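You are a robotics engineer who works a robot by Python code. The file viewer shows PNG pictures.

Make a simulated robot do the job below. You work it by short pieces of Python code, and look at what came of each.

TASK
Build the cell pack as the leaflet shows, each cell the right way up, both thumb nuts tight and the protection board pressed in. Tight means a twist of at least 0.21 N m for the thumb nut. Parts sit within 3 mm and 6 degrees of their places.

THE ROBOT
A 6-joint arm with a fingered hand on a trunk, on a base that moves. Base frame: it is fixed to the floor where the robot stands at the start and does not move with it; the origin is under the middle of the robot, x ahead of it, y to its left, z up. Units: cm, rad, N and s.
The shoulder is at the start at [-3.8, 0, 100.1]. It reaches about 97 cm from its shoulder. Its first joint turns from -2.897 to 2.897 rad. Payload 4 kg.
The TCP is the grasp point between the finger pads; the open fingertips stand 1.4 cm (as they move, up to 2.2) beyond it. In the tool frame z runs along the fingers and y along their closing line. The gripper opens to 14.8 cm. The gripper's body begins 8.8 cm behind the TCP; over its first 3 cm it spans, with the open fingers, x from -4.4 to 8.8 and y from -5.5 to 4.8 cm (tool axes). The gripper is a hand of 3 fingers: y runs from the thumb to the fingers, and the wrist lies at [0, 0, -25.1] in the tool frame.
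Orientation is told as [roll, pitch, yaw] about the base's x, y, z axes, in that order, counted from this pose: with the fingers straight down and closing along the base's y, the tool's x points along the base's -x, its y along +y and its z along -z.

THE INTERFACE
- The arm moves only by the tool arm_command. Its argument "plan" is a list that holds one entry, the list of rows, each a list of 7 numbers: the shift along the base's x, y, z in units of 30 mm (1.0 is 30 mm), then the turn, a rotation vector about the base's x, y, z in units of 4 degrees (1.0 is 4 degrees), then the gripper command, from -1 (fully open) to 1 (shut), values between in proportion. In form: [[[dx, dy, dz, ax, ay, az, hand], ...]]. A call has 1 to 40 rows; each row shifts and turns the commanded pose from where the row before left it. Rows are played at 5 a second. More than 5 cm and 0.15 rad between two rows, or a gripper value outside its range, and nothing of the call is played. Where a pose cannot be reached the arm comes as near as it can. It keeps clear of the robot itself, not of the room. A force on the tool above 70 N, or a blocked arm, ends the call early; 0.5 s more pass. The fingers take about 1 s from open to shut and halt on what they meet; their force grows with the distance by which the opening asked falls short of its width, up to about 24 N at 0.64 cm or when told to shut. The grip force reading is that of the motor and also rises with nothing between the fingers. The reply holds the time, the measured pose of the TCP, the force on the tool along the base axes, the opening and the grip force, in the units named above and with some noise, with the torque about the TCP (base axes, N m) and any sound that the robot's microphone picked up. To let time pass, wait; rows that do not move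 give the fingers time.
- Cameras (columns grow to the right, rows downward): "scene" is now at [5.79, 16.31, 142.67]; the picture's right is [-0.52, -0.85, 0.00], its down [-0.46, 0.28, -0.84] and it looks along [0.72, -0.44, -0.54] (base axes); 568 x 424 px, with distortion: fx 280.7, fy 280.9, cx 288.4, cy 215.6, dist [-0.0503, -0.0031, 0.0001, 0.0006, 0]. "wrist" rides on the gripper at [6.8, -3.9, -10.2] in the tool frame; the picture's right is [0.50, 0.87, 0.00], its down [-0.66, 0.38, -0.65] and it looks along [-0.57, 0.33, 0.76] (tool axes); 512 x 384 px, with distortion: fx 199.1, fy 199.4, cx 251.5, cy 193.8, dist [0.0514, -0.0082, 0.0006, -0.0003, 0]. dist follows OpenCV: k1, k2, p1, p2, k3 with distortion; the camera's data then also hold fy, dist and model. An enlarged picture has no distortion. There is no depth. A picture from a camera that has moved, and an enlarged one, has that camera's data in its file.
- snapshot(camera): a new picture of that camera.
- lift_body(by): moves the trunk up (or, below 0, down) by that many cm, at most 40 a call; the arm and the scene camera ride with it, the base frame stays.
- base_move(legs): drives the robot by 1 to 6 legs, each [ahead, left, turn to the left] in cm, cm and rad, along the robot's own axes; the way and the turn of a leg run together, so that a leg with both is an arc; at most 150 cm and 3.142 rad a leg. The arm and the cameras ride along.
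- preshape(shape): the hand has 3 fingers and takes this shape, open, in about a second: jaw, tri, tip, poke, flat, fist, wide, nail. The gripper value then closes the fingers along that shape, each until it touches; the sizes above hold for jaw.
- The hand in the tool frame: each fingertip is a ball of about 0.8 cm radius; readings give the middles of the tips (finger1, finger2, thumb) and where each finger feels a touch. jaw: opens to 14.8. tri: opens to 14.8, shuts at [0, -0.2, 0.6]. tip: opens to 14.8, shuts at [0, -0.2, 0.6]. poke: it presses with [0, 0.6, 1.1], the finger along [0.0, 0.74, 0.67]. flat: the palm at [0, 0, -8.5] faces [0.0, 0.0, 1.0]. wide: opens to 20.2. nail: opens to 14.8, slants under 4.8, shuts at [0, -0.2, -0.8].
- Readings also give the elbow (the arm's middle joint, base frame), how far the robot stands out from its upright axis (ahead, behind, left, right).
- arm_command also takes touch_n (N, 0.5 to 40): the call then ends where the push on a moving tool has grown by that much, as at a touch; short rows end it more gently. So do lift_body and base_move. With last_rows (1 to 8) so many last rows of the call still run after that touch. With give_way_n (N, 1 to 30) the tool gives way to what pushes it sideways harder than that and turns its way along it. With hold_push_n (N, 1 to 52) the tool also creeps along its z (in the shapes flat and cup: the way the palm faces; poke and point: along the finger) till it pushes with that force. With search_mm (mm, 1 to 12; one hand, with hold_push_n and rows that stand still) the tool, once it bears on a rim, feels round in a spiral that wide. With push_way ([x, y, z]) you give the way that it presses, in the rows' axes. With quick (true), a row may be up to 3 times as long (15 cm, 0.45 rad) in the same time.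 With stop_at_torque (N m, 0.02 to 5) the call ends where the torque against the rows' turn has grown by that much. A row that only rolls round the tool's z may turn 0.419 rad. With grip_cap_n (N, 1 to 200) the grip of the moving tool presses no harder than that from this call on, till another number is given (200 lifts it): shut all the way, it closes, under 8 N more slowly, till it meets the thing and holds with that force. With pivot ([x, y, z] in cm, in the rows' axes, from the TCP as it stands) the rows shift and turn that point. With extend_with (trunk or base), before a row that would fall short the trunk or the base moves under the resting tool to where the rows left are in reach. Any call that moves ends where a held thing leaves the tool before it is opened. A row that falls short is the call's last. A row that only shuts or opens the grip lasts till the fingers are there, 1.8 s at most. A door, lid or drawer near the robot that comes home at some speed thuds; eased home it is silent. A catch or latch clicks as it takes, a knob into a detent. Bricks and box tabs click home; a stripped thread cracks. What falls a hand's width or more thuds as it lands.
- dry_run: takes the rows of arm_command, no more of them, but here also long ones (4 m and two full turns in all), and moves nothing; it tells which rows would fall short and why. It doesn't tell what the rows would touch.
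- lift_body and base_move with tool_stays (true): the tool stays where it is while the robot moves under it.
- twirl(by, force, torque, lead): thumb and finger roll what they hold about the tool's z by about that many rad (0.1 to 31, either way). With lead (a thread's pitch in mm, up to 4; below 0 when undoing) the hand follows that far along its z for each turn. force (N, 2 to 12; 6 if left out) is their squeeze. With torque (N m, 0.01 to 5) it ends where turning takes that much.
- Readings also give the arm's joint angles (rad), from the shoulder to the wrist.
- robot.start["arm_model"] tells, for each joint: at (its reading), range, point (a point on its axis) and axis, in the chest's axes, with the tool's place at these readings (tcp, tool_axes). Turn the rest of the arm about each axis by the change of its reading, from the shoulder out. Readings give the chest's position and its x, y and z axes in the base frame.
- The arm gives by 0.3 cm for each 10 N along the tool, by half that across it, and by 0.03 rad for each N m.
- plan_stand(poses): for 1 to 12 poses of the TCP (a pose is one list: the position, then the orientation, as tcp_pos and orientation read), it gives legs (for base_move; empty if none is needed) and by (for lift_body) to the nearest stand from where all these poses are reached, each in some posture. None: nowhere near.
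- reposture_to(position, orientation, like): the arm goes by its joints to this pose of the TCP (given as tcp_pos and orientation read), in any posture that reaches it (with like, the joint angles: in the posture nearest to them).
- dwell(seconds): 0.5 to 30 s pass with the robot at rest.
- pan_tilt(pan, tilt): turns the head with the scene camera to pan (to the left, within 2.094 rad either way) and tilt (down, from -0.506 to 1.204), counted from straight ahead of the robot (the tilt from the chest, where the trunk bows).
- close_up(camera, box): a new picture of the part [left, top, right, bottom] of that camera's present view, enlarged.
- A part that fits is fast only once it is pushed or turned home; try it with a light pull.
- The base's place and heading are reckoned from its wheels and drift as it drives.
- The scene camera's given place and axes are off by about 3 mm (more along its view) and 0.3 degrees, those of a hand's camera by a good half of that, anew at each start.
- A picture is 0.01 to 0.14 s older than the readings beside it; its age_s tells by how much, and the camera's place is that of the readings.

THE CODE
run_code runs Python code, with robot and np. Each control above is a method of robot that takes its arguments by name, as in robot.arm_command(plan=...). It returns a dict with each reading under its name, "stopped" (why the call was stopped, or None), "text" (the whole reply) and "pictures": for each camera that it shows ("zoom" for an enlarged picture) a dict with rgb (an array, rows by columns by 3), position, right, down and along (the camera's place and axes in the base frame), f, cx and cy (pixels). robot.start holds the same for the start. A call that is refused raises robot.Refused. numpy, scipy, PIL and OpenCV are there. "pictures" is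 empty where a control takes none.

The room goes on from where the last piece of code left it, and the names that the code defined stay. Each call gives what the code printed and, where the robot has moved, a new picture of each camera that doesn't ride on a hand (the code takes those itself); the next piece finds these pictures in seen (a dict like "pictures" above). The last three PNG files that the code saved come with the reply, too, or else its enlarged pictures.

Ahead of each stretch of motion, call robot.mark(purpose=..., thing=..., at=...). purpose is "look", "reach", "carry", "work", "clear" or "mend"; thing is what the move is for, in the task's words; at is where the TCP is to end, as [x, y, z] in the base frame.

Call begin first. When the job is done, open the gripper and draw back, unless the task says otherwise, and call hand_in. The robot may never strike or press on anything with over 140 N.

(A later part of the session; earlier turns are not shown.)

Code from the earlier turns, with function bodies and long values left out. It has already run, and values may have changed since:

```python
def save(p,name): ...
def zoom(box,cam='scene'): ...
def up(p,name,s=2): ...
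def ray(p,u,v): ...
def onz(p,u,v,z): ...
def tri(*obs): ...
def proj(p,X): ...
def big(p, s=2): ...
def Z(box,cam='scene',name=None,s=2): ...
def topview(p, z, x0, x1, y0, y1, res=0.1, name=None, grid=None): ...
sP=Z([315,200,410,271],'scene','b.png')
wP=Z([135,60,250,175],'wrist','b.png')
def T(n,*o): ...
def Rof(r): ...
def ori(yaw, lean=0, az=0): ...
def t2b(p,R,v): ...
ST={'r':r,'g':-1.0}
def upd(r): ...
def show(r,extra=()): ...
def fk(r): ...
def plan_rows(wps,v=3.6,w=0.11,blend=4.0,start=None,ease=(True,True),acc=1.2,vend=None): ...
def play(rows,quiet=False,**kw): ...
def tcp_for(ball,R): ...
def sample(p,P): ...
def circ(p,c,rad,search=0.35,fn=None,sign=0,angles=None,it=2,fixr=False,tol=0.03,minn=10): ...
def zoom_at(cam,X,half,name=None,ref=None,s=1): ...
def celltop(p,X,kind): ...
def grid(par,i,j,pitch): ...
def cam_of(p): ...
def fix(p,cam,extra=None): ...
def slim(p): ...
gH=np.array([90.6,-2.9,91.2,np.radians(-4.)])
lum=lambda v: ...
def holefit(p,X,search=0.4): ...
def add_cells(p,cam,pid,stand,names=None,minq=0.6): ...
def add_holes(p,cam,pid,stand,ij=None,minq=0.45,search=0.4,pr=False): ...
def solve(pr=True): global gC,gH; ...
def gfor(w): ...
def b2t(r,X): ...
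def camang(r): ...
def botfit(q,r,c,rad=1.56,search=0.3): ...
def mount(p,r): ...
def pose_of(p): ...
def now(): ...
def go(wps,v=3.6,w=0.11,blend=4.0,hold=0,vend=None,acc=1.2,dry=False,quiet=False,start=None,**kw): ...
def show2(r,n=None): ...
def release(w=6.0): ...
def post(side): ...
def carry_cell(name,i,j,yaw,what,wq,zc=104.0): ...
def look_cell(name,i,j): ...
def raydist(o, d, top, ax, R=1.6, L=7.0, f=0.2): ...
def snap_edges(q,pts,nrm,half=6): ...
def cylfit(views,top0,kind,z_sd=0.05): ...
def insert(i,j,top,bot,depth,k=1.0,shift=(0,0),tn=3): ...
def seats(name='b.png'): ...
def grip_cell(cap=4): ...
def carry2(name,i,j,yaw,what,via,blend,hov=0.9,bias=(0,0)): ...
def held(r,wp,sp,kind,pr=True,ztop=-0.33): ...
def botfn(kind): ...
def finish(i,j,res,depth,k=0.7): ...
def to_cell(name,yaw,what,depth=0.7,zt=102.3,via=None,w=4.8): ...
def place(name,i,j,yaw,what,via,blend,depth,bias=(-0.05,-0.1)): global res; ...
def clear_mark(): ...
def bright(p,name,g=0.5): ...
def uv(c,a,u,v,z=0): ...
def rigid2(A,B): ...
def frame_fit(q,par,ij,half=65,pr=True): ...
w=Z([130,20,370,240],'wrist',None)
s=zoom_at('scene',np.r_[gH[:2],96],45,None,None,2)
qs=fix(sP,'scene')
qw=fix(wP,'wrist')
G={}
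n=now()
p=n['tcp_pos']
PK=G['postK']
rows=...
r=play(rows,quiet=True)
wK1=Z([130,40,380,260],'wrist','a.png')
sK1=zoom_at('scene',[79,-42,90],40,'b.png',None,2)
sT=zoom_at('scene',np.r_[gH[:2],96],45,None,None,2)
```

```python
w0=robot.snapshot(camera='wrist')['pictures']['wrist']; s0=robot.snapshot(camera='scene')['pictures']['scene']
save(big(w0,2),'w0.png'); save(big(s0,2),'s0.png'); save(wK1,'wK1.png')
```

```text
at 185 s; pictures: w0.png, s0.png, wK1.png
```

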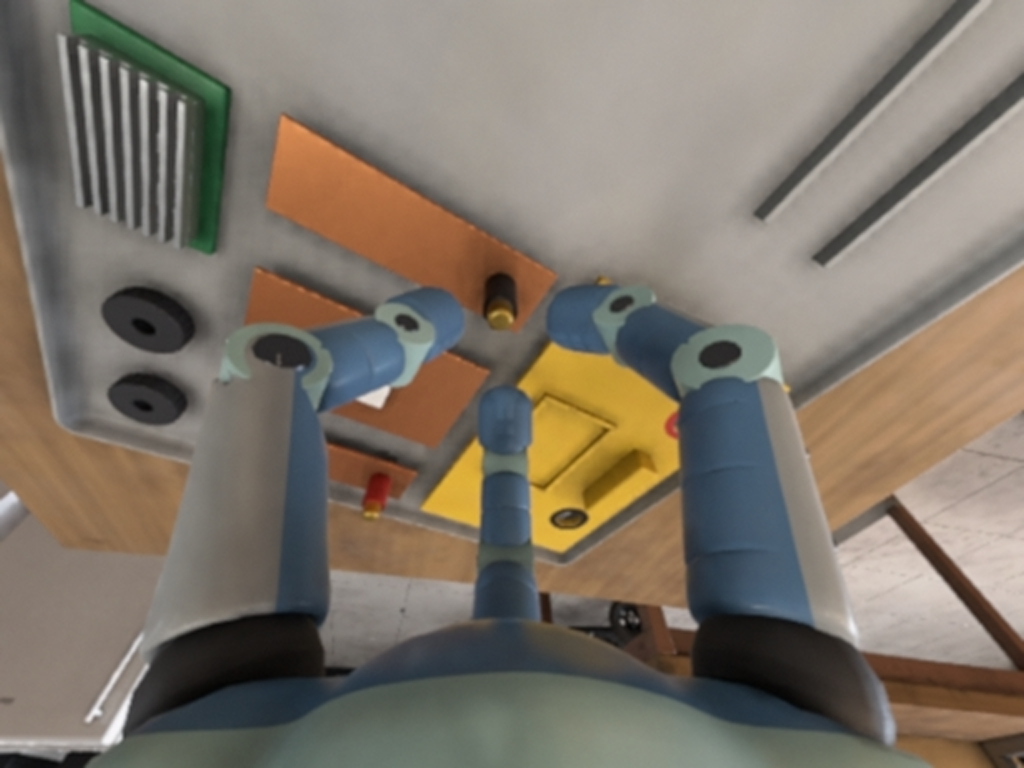

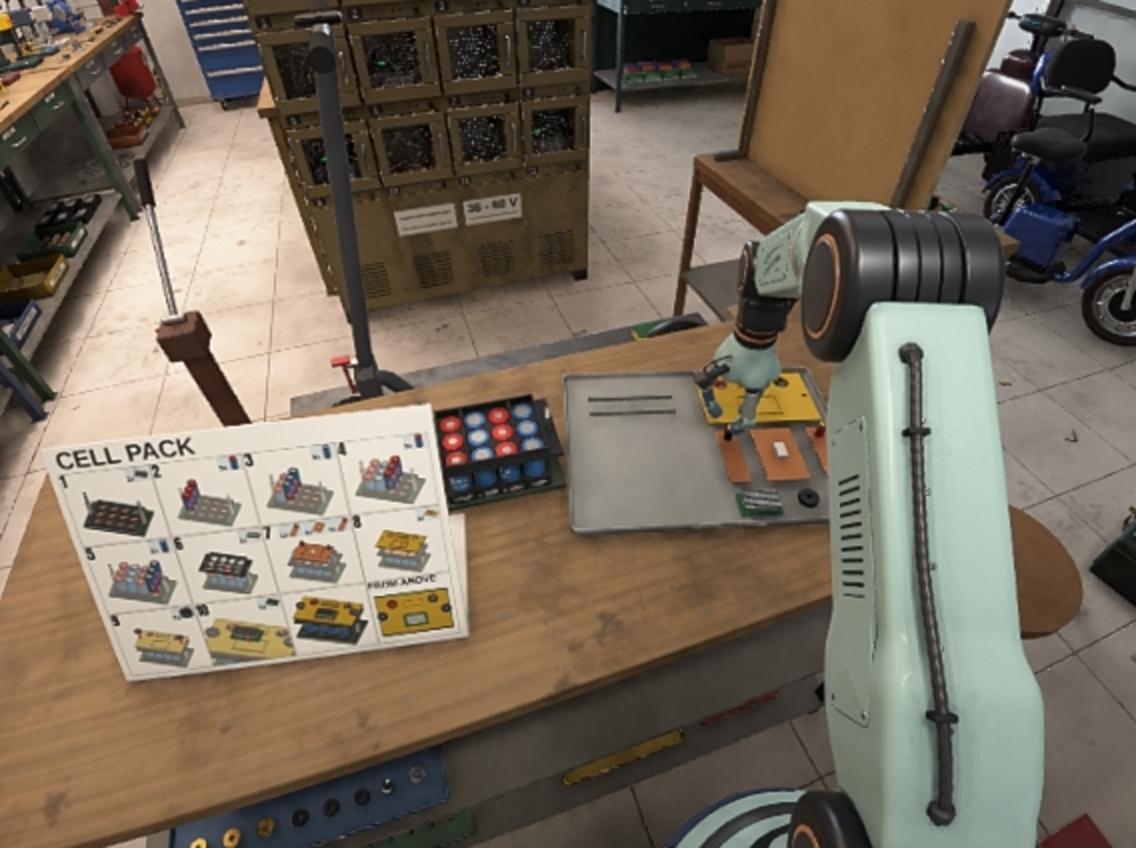

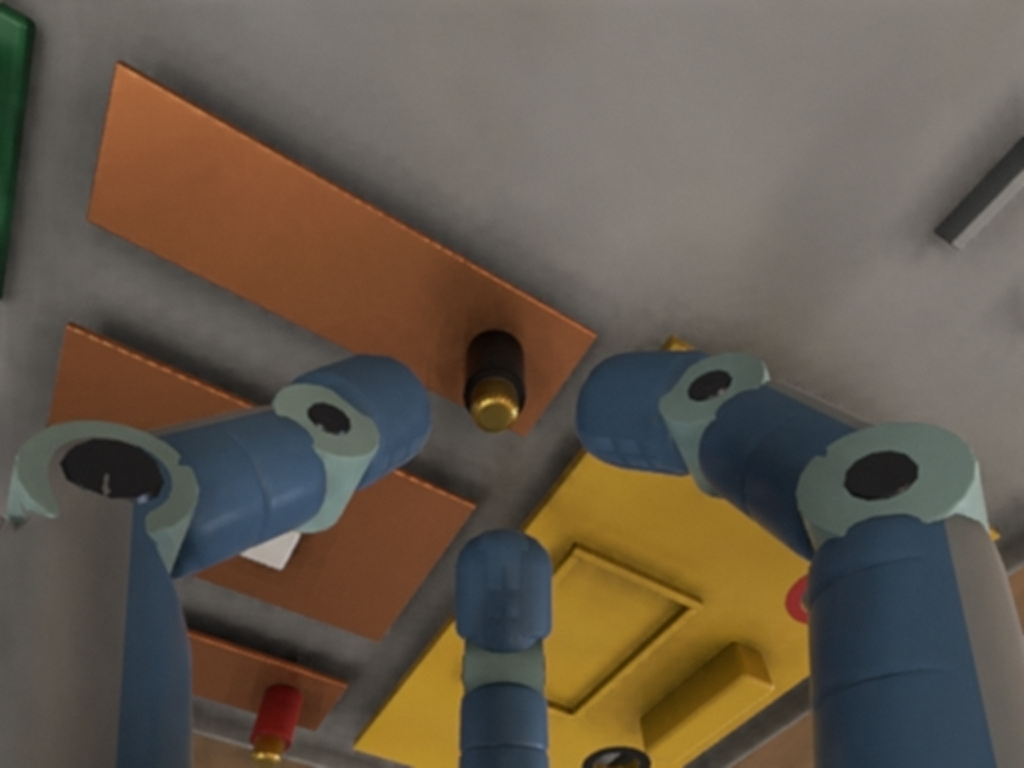

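```python
Z([135,252,185,290],'scene','l7.png',2); Z([178,248,228,286],'scene','l8.png',2); Z([140,280,240,330],'scene','l9.png',2)
pw=fix(wK1,'wrist')
for nm,px,z in [('fl',(120,62),89.4),('fr',(88,218),89.4),('bl',(598,336),89.4),('br',(524,436),89.4),('top',(495,408),92.06)]:
    print(nm,onz(pw,*px,z), onz(wK1,*px,z))
ps=fix(sK1,'scene')
for a,b in [((120,62),(452,642)),((88,218),(598,637)),((598,336),(343,289))]:
    print(tri((pw,*a),(ps,*b)))
```

```text
fl [ 73.97 -36.1   89.4 ] [ 74.06 -36.22  89.4 ]
fr [ 72.98 -39.18  89.4 ] [ 73.07 -39.29  89.4 ]
bl [ 84.38 -39.3   89.4 ] [ 84.44 -39.4   89.4 ]
br [ 83.35 -42.41  89.4 ] [ 83.42 -42.5   89.4 ]
top [ 82.09 -40.21  92.06] [ 82.16 -40.3   92.06]
(array([ 73.99, -36.1 ,  89.49]), [0.026917282040361635, 0.026917282040340162])
(array([ 73.01, -39.18,  89.48]), [0.0355867498878042, 0.03558674988779886])
(array([ 84.36, -39.33,  89.41]), [0.03371199694003884, 0.03371199694004497])
at 185 s; pictures: l7.png, l8.png, l9.png
```

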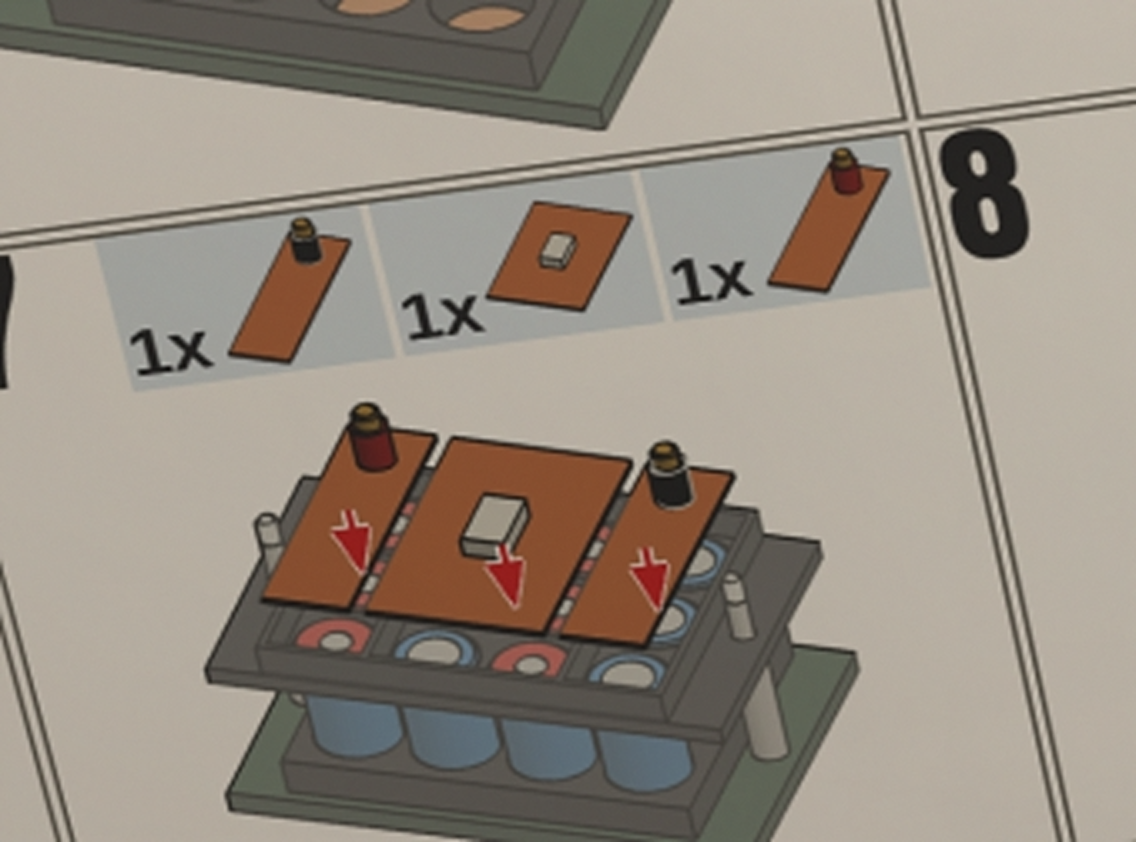

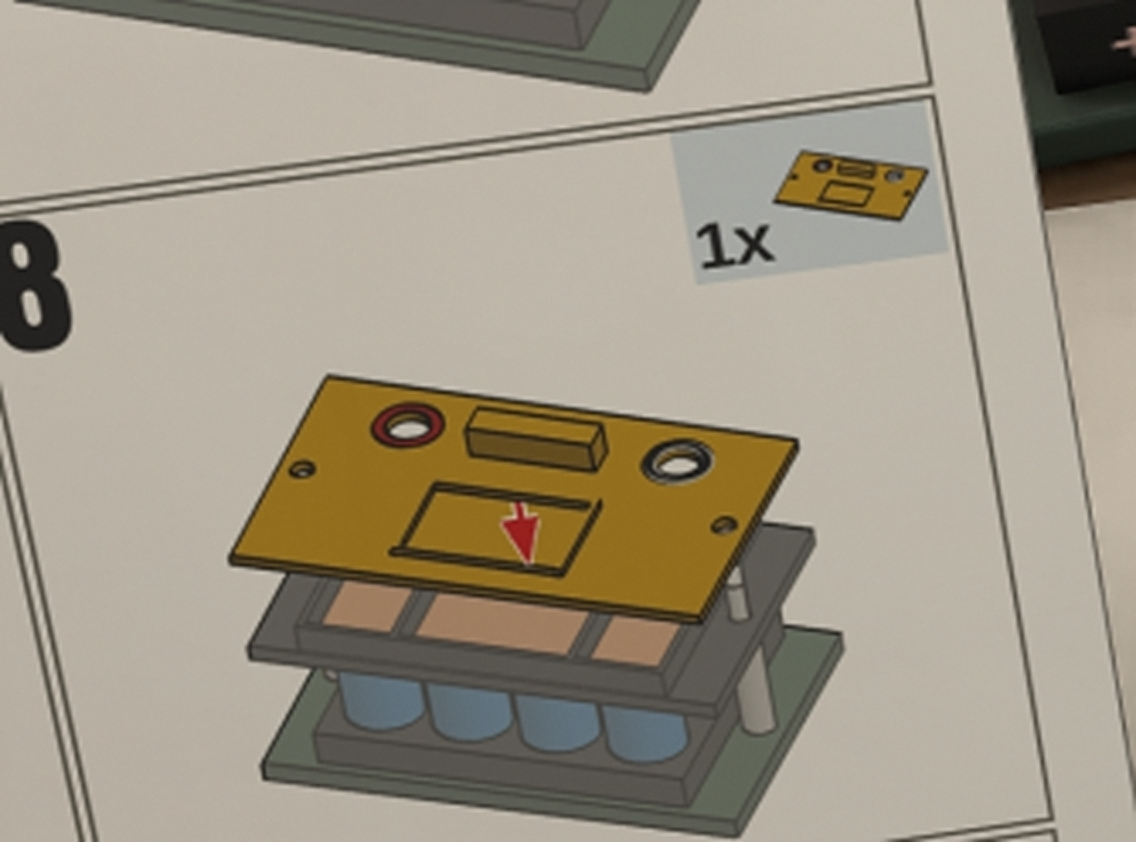

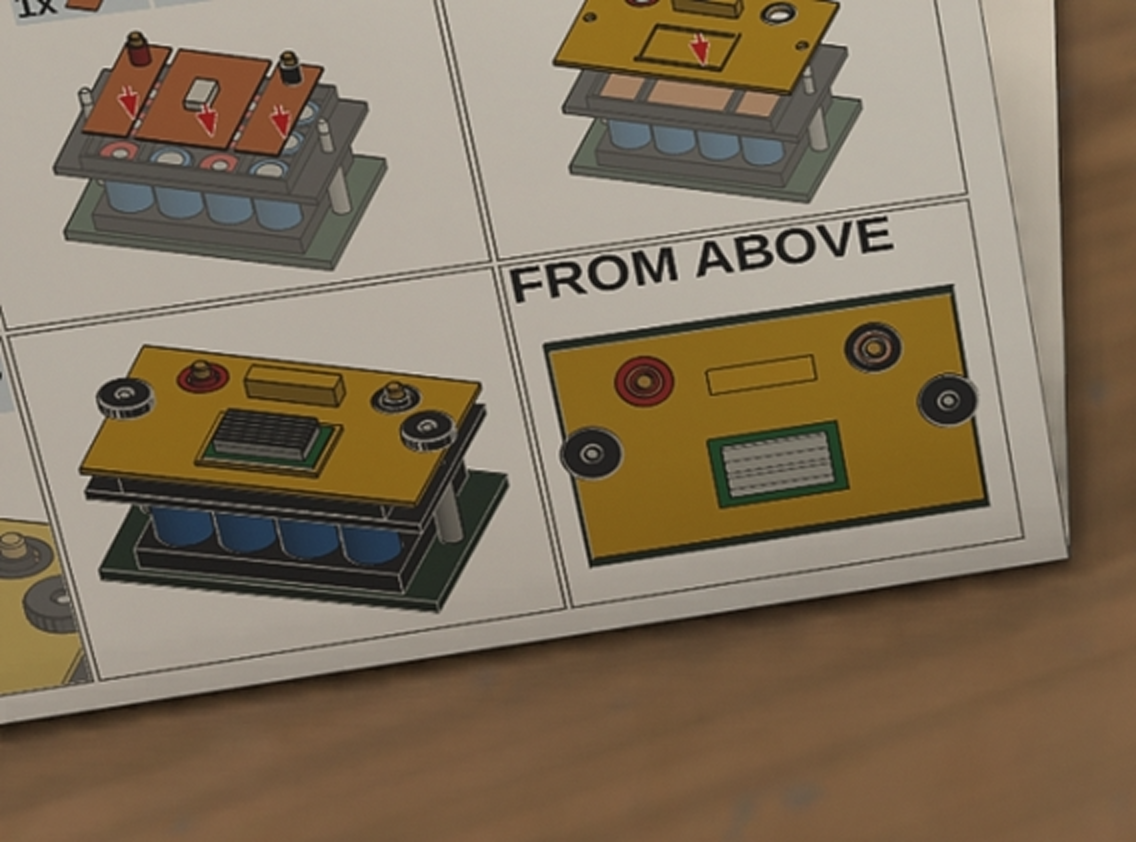

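```python
robot.mark(purpose='reach',thing='busbar with the black post',at=[82.15,-40.28,91.5])
r=go([([82.15,-40.28,91.5],ori(-107.2))],v=1.5,acc=0.8,touch_n=6)
r=play([[0,0,0,0,0,0,1.0]],quiet=True,grip_cap_n=4); show2(r); print(r['fingertips'])
wK2=Z([128,60,384,252],'wrist','wK2.png',2)
```

```text
t 187.3 pose [ 82.14 -40.31  91.42] [  -0.04   -0.07 -107.44] F [-0.2, 0.7, 0.2] T [0.01, -0.03, 0.01] w 3.05 gf 0.1 stop 
t 188.8 pose [ 82.13 -40.3   91.41] [  -0.03   -0.07 -107.44] F [0.15, 0.02, -0.19] T [0.0, 0.0, 0.0] w 0.86 gf 4.0 stop 
    touch : [[0.66, 0.37, 0.65], [-0.61, 0.44, 0.65], [-0.04, -0.59, 0.7]]
[[1.15, 0.68, 0.62], [-1.13, 0.77, 0.64], [-0.01, -1.2, 0.62]]
at 189 s; pictures: scene, wK2.png
```

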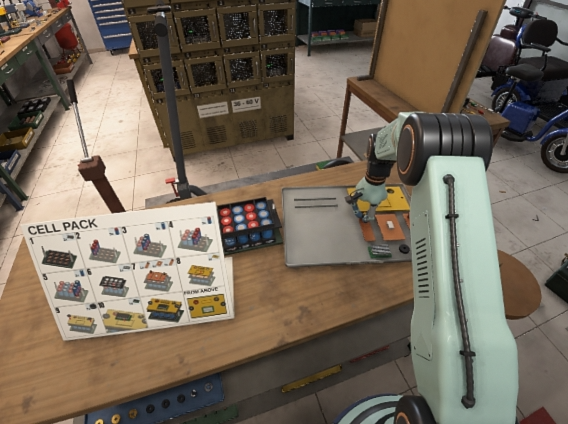

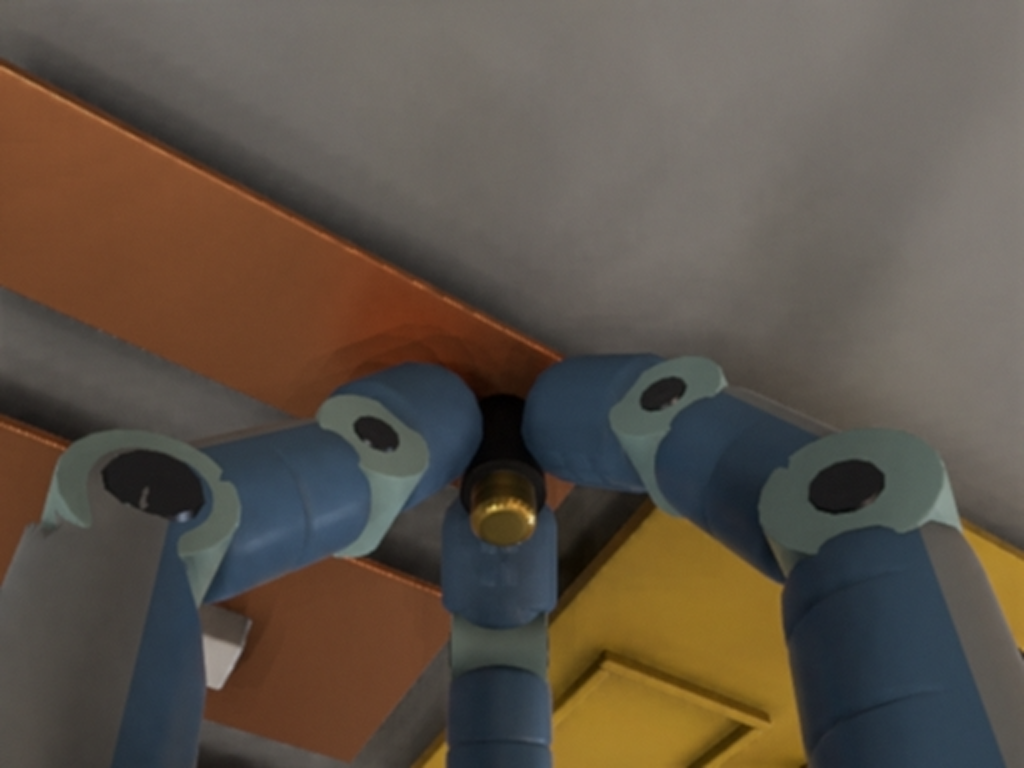

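```python
tK=grid(gH,2,3,3.7); print(tK)
robot.mark(purpose='carry',thing='busbar with the black post',at=[tK[0],tK[1],99.3])
play([[0,0,0,0,0,0,1.0]],quiet=True,grip_cap_n=14)
r=go([([82.13,-40.3,96.5],ori(-107.4)),([87,-27,104.2],ori(-102)),([tK[0],tK[1],103.6],ori(-95.5))],v=3.2,acc=0.9,blend=4,hold=2)
print(r['fingertips'])
wK3=robot.snapshot(camera='wrist')['pictures']['wrist']; save(big(wK3,2),'wK3.png')
sK3=zoom_at('scene',[90,-7,99],45,'sK3.png',s=2)
```

```text
[93.12 -9.02 90.92]
t 193.1 pose [ 93.04  -8.97 103.79] [ -0.1    0.31 -95.46] F [0.17, -0.04, -0.86] T [-0.03, -0.04, -0.01] w 0.99 gf 14.2 stop 
    touch : [[0.62, 0.51, 0.54], [-0.57, 0.48, 0.63], [-0.02, -0.61, 0.49]]
[[1.1, 0.61, 0.56], [-1.05, 0.57, 0.47], [0.05, -1.04, 0.49]]
at 193 s; pictures: scene, wK3.png, sK3.png
```

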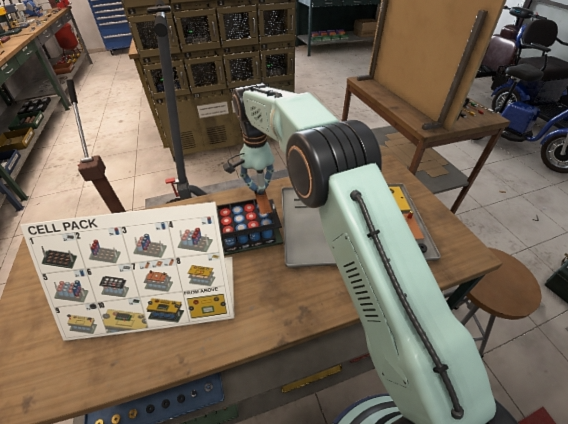

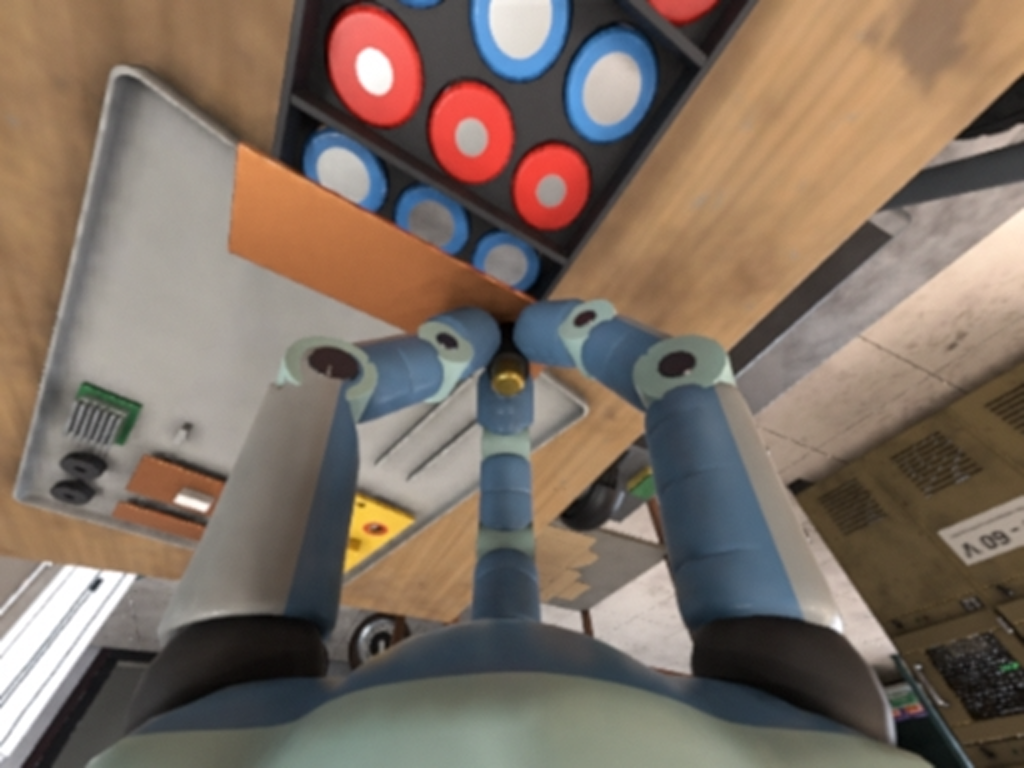

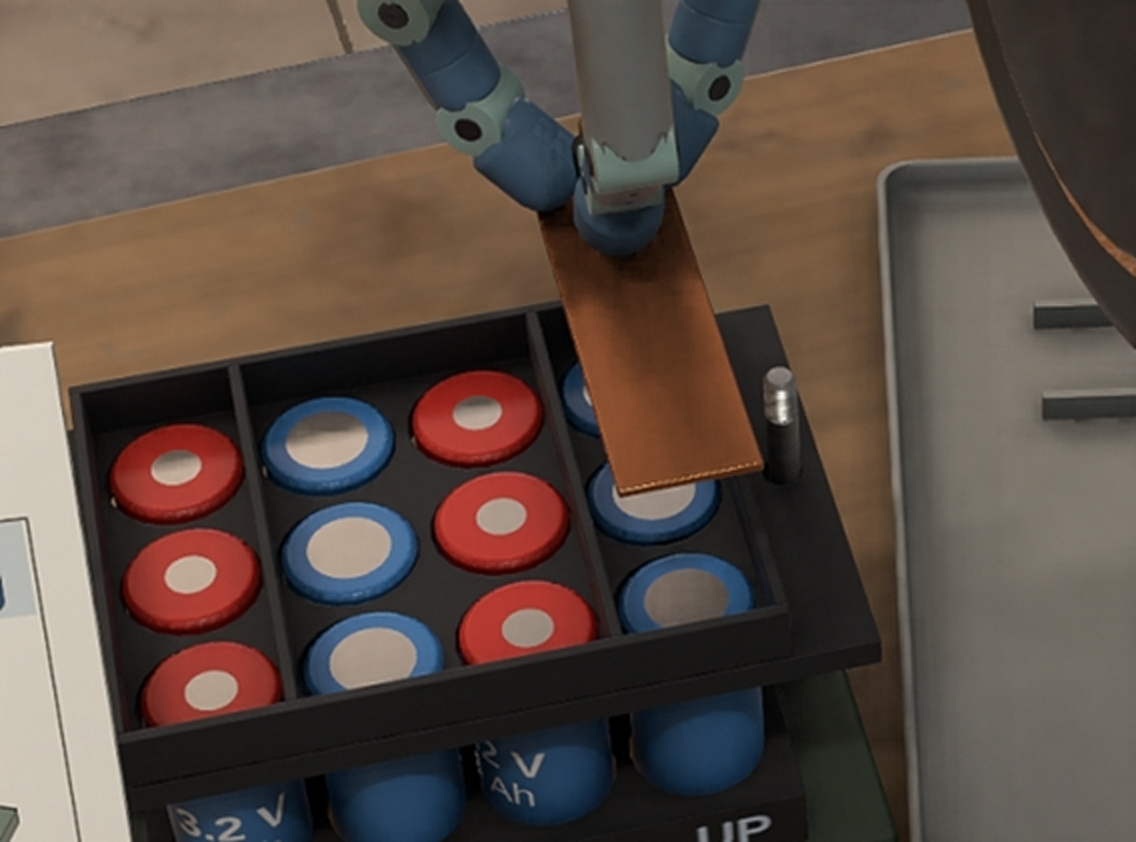

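```python
zoom_at('wrist',[76,-38.5,89],40,'t1.png',s=2)
wK4=Z([100,30,300,180],'wrist','wK4.png',2)
zoom_at('scene',[78,-39,89],30,'t2.png',s=2)
```

```text
at 193 s; pictures: t1.png, wK4.png, t2.png
```

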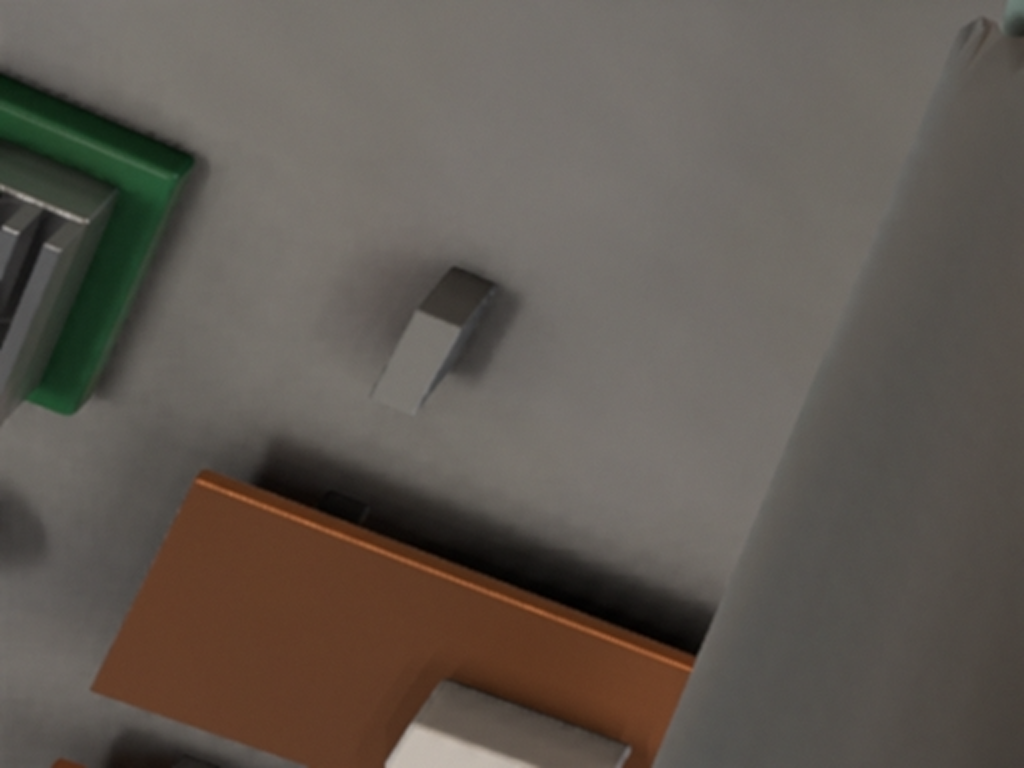

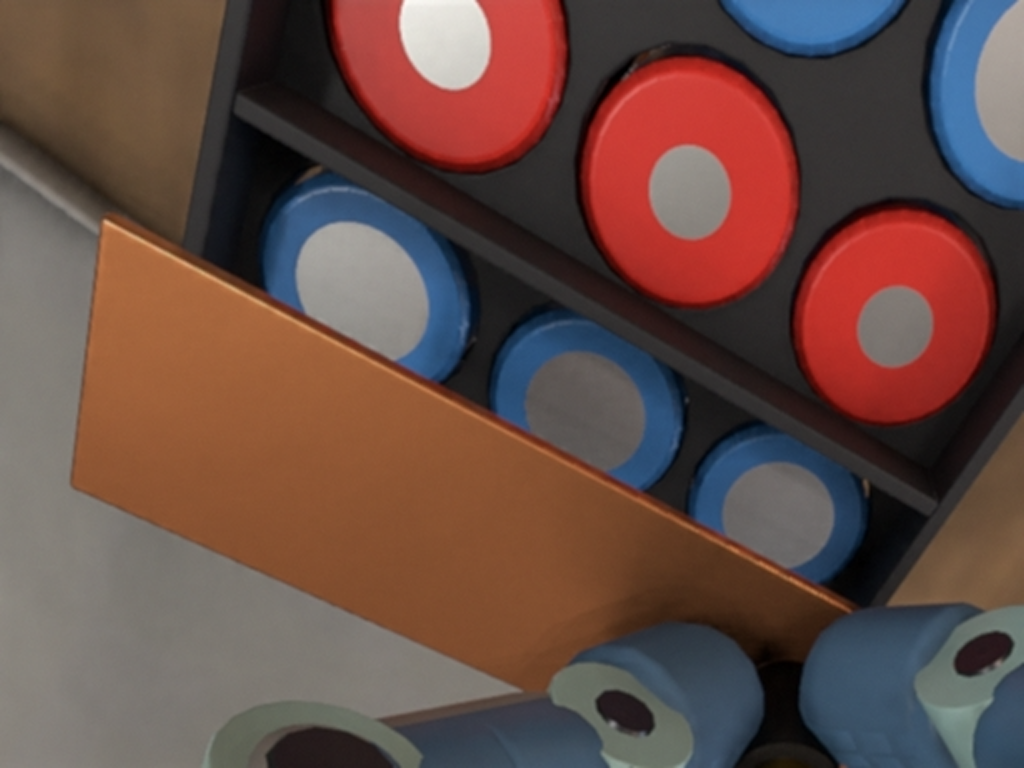

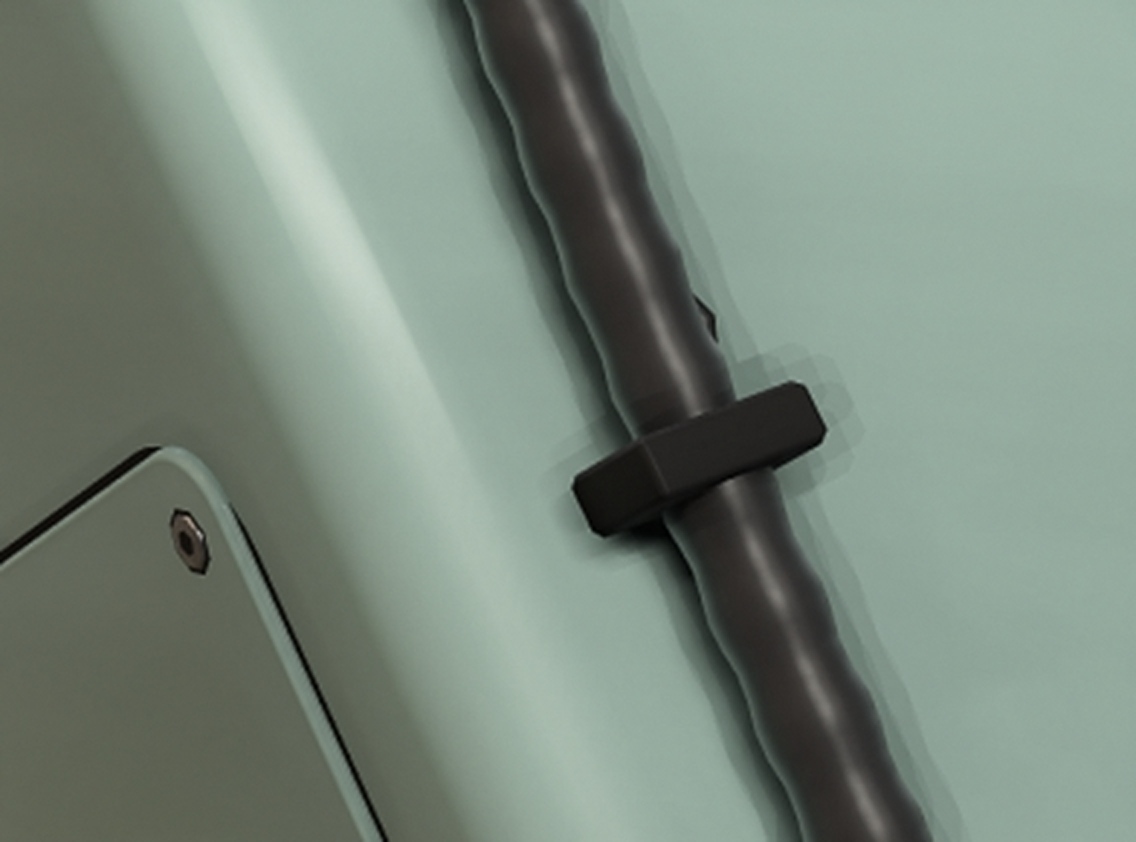

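```python
pw=fix(wK4,'wrist'); ps=fix(sK3,'scene')
def touv(X,g=None):
    g=gH if g is None else g
    d=np.array(X)[:2]-g[:2]; a=g[3]; return np.round([d[0]*np.cos(a)+d[1]*np.sin(a),-d[0]*np.sin(a)+d[1]*np.cos(a),X[2]],2)
for nm,a,b in [('fl',(104,219),(618,489)),('fr',(72,486),(762,464))]:
    X,e=tri((pw,*a),(ps,*b)); print(nm,X,touv(X),e)
for z in (101.5,101.7,101.9):
    print(z,'left edge pt',touv(onz(pw,850,612,z)),'right edge pt',touv(onz(pw,520,690,z)),'sc bl',touv(onz(ps,538,213,z)),'sc br',touv(onz(ps,676,195,z)))
# pocket
for nm,p,px in [('rib front',pw,(238,95)),('rib front2',pw,(236,115)),('rib back',pw,(937,497)),('rib back2',pw,(930,515)),('sc rib back',ps,(531,313)),('sc FR outer',ps,(787,610)),('sc BL outer',ps,(71,387))]:
    print(nm,touv(onz(p,*px,97.4)))
for (i,j) in [(0,3),(1,2),(2,2),(2,3),(1,3)]:
    c=grid(gH,i,j,3.7); c[2]=96.13
    o=circ(pw,c,0.65 if j==2 else 0.98,0.3)
    if o: print(i,j,touv(o[0]),o[1],o[2])
print(now())
```

```text
fl [ 84.33  -6.71 101.71] [ -5.26  -4.06 101.71] [0.03652159187699971, 0.03652159187699206]
fr [ 84.05  -9.95 101.64] [ -5.24  -7.32 101.64] [0.017003834780991812, 0.017003834780988773]
101.5 left edge pt [  3.97  -4.09 101.5 ] right edge pt [  0.56  -7.46 101.5 ] sc bl [  4.52  -4.   101.5 ] sc br [  4.32  -7.32 101.5 ]
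101.7 left edge pt [  3.9   -4.01 101.7 ] right edge pt [  0.55  -7.32 101.7 ] sc bl [  4.29  -3.98 101.7 ] sc br [  4.09  -7.29 101.7 ]
101.9 left edge pt [  3.83  -3.92 101.9 ] right edge pt [  0.53  -7.18 101.9 ] sc bl [  4.06  -3.96 101.9 ] sc br [  3.86  -7.25 101.9 ]
rib front [-5.64 -3.47 97.4 ]
rib front2 [-5.62 -3.71 97.4 ]
rib back [ 5.49 -3.35 97.4 ]
rib back2 [ 5.57 -3.66 97.4 ]
sc rib back [ 5.56 -3.64 97.4 ]
sc FR outer [-5.84 -7.6  97.4 ]
sc BL outer [ 5.81  7.68 97.4 ]
0 3 [-3.82 -5.51 96.13] 1.0048485876337312 0.8333333333333334
1 2 [ 0.01 -1.73 96.13] 0.608719935602831 1.0
2 2 [ 3.7  -1.75 96.13] 0.6084975388905657 1.0
2 3 [ 3.67 -5.43 96.13] 1.0077856410707786 0.875
1 3 [-0.06 -5.47 96.13] 1.0024680030168989 0.8194444444444444
{'tcp_pos': array([ 93.04,  -8.97, 103.79]), 'orientation': array([-0.  ,  0.01, -1.67])}
at 193 s; pictures: none, as the robot has not moved
```

```python
def P(u,v,z): return uv([gH[0],gH[1],0],gH[3],u,v,z)
r=go([(P(3.40,-5.37,100.0),ori(-95.5))],v=1.5,acc=0.7,touch_n=3)
print(touv(now()['tcp_pos']))
wK5=Z([100,30,300,180],'wrist','wK5.png',2)
sK5=zoom_at('scene',P(0,-5.5,98),25,'sK5.png',s=2)
```

```text
t 195.1 pose [ 92.81  -8.85 100.04] [ -0.25  -0.16 -95.39] F [0.1, 1.2, -0.6] T [-0.02, -0.05, 0.0] w 0.98 gf 14.4 stop 
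    touch : [[0.68, 0.51, 0.54], [-0.63, 0.43, 0.61], [0.06, -0.64, 0.44]]
[  3.38  -5.41 100.04]
at 195 s; pictures: scene, wK5.png, sK5.png
```

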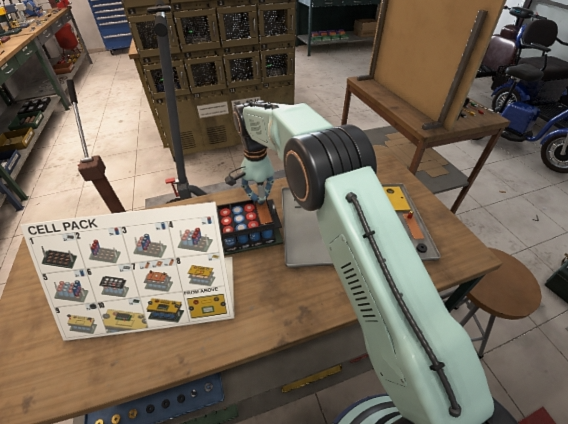

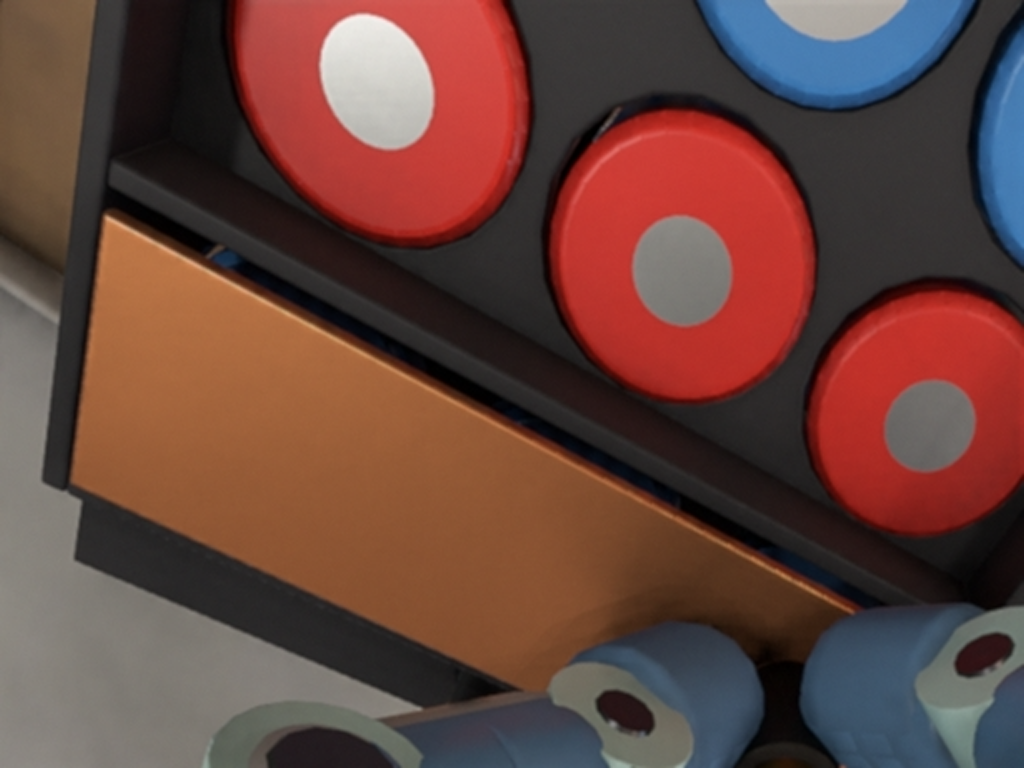

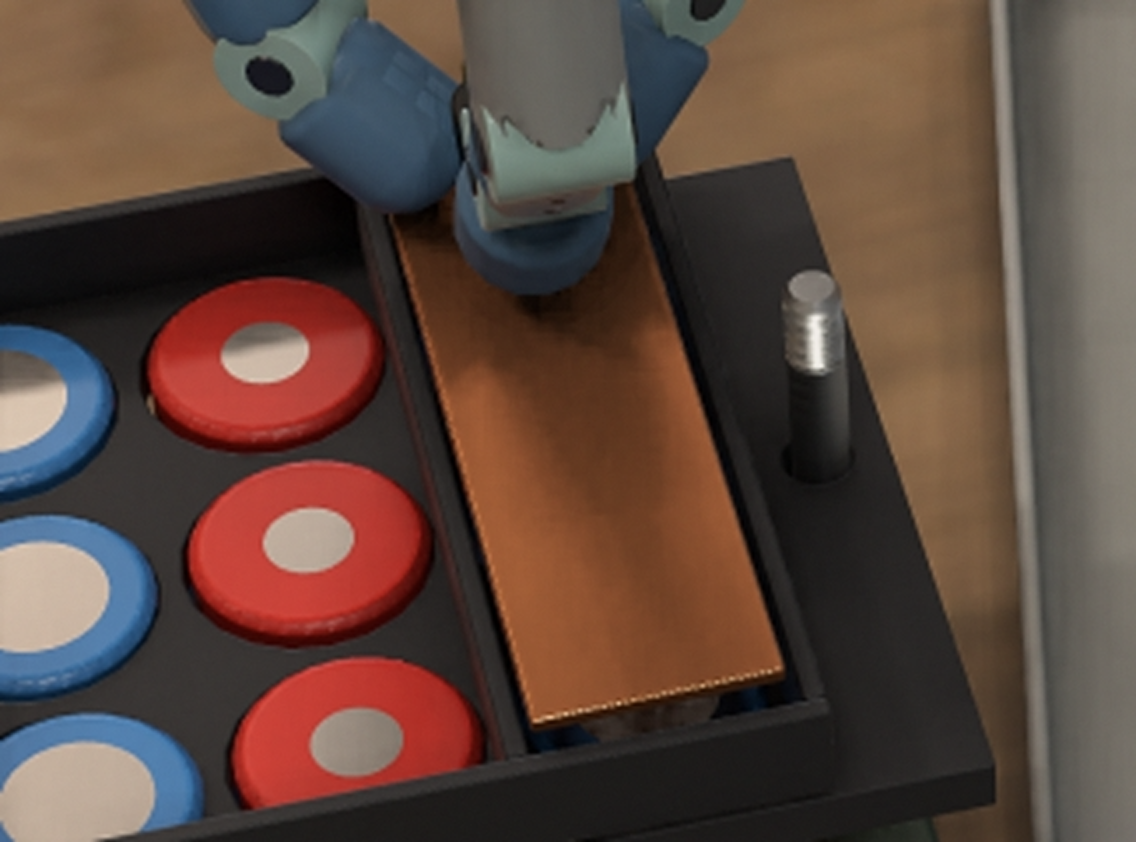

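```python
pw=fix(wK5,'wrist'); ps=fix(sK5,'scene')
for nm,a,b in [('fl',(105,213),(533,719)),('fr',(70,484),(784,670)),('ribfront right',(108,187),(526,755)),('FR outer',(43,481),(829,707))]:
    X,e=tri((pw,*a),(ps,*b)); print(nm,touv(X),np.round(e,2))
for nm,p,px,z in [('rib R edge mid',pw,(560,418),97.35),('bar L edge mid',pw,(540,437),98.05),('bar L back',pw,(850,608),98.1),('rib R back',pw,(885,604),97.35),
                  ('sc wall inner front',ps,(808,700),97.35),('sc wall inner back',ps,(636,180),97.35),('sc bar R back',ps,(632,185),98.1),('sc bar L back',ps,(388,215),98.1),('sc rib R back',ps,(385,215),97.35)]:
    print(nm,touv(onz(p,*px,z)))
bright(sK5,'b.png',2.2)
```

```text
fl [-5.52 -3.92 97.93] [0.02 0.02]
fr [-5.51 -7.18 97.95] [0.02 0.02]
ribfront right [-5.7  -3.8  97.51] [0.02 0.02]
FR outer [-5.95 -7.62 97.56] [0.02 0.02]
rib R edge mid [-0.64 -3.73 97.35]
bar L edge mid [-0.76 -3.77 98.05]
bar L back [ 3.57 -3.81 98.1 ]
rib R back [ 4.21 -3.84 97.35]
sc wall inner front [-5.56 -7.44 97.35]
sc wall inner back [ 4.51 -7.27 97.35]
sc bar R back [ 3.62 -7.08 98.1 ]
sc bar L back [ 3.88 -3.77 98.1 ]
sc rib R back [ 4.7  -3.8  97.35]
at 195 s; pictures: b.png
```

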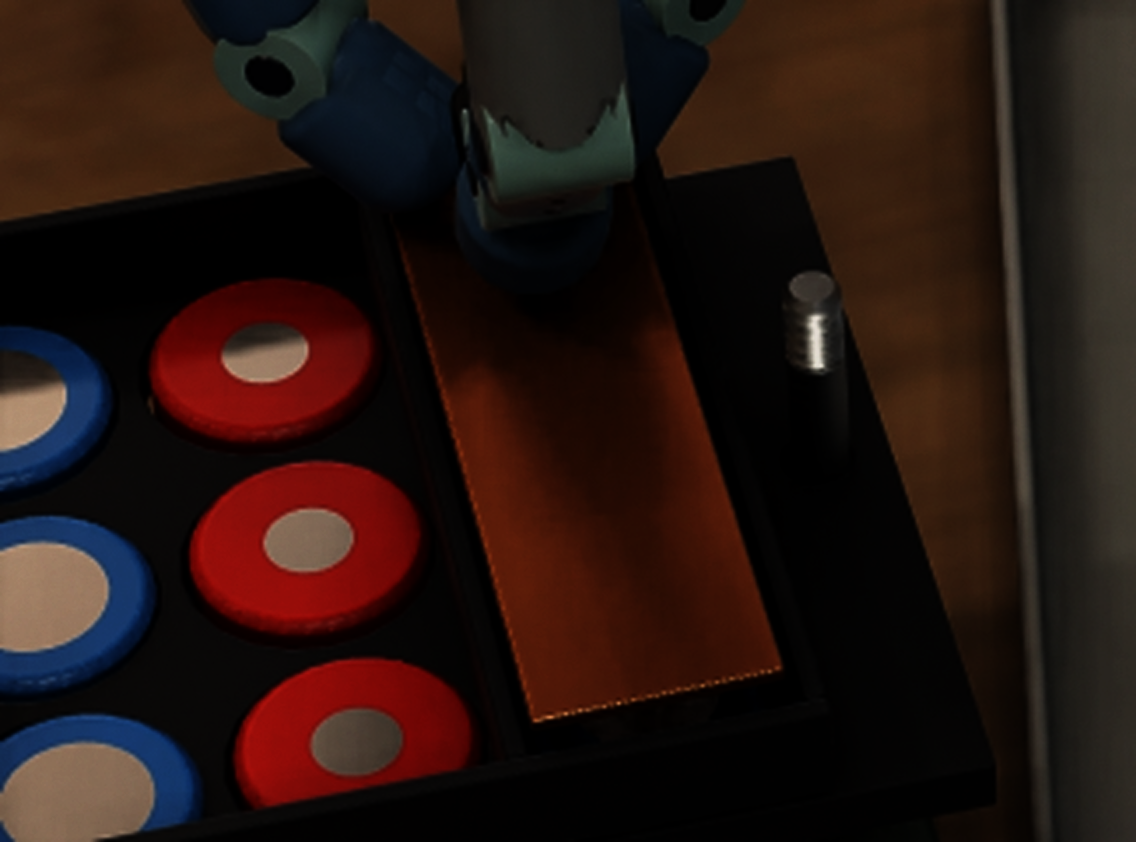

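```python
r=go([(P(3.38,-5.46,98.78),ori(-95.4))],v=0.5,acc=0.4,touch_n=3,hold=2)
print(touv(now()['tcp_pos']))
wK6=Z([100,30,300,180],'wrist','wK6.png',2)
sK6=zoom_at('scene',P(0,-5.5,98),25,'sK6.png',s=2)
```

```text
t 196.5 pose [92.76 -8.88 98.68] [  0.28  -0.34 -95.41] F [-0.38, -0.4, -0.91] T [-0.04, -0.03, 0.01] w 0.97 gf 14.0 stop 
    touch : [[0.75, 0.54, 0.59], [-0.53, 0.59, 0.59], [-0.03, -0.6, 0.5]]
[ 3.33 -5.45 98.68]
at 197 s; pictures: scene, wK6.png, sK6.png
```

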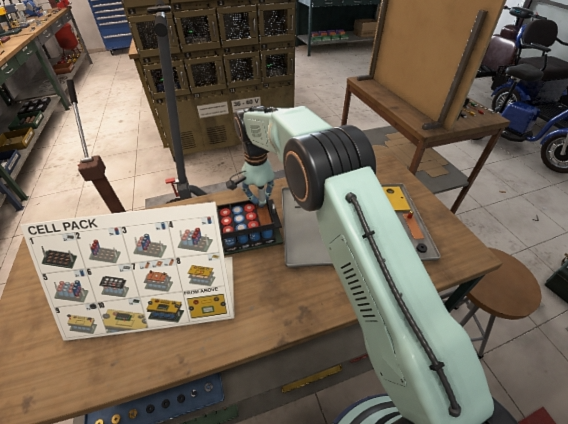

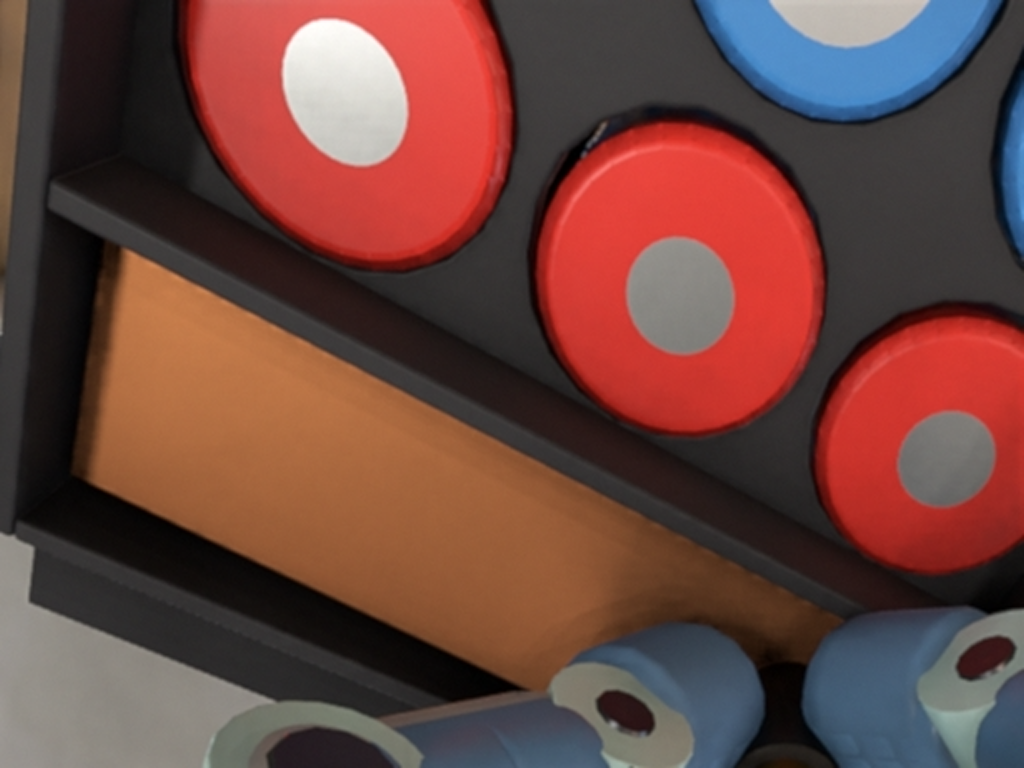

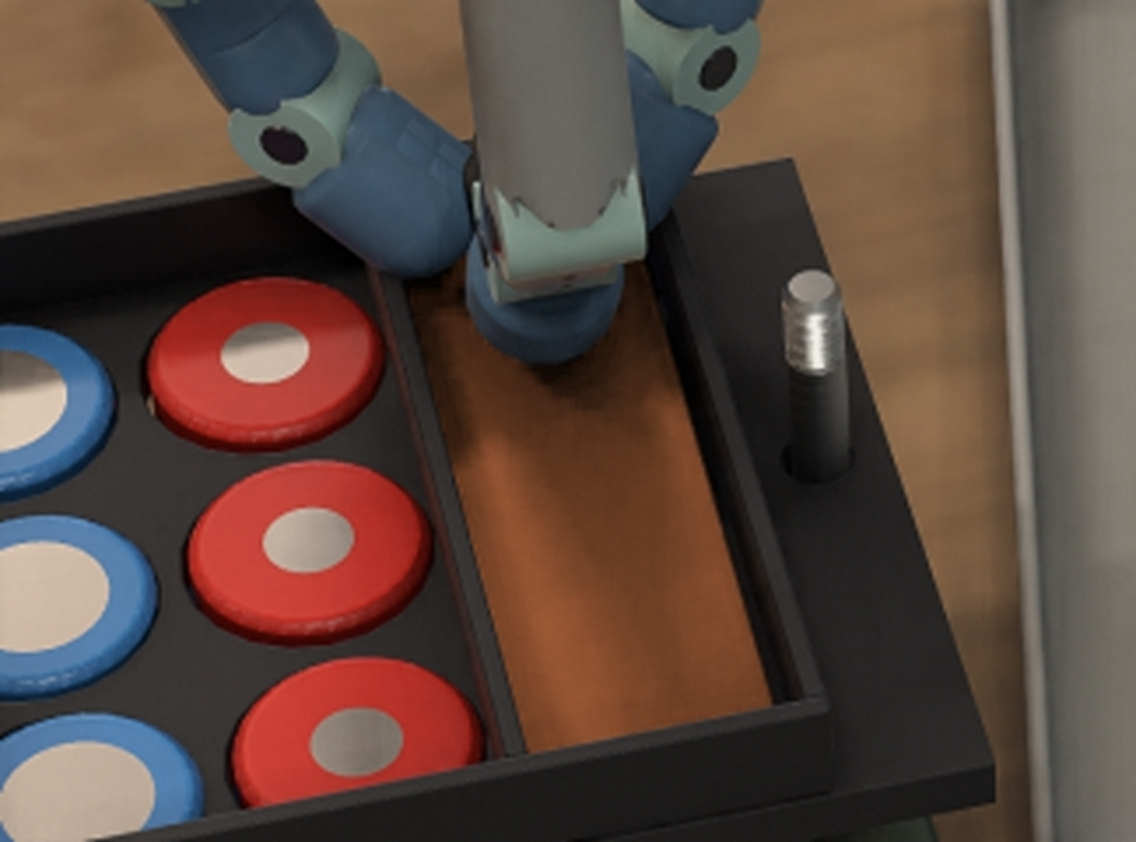

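```python
n=now()
robot.mark(purpose='clear',thing='busbar with the black post',at=[n['tcp_pos'][0],n['tcp_pos'][1],102.5])
r=play([[0,0,0.03,0,0,0,gfor(1.8)],[0,0,0.02,0,0,0,gfor(1.8)],[0,0,0,0,0,0,gfor(1.8)]],quiet=True); show2(r); print(r['fingertips'])
sK7=zoom_at('scene',P(0,-5.5,98),25,'sK7.png',s=2)
wK7=Z([100,30,300,180],'wrist','wK7.png',2)
```

```text
t 198.1 pose [92.77 -8.8  98.75] [  0.18  -0.24 -95.25] F [0.0, -0.2, -0.7] T [0.02, -0.04, -0.02] w 1.65 gf 0.0 stop 
    touch : [[1.7, 0.52, 1.29], None, None]
[[1.37, 0.92, 0.52], [-1.4, 0.89, 0.59], [-0.01, -1.52, 0.59]]
at 198 s; pictures: scene, sK7.png, wK7.png
```

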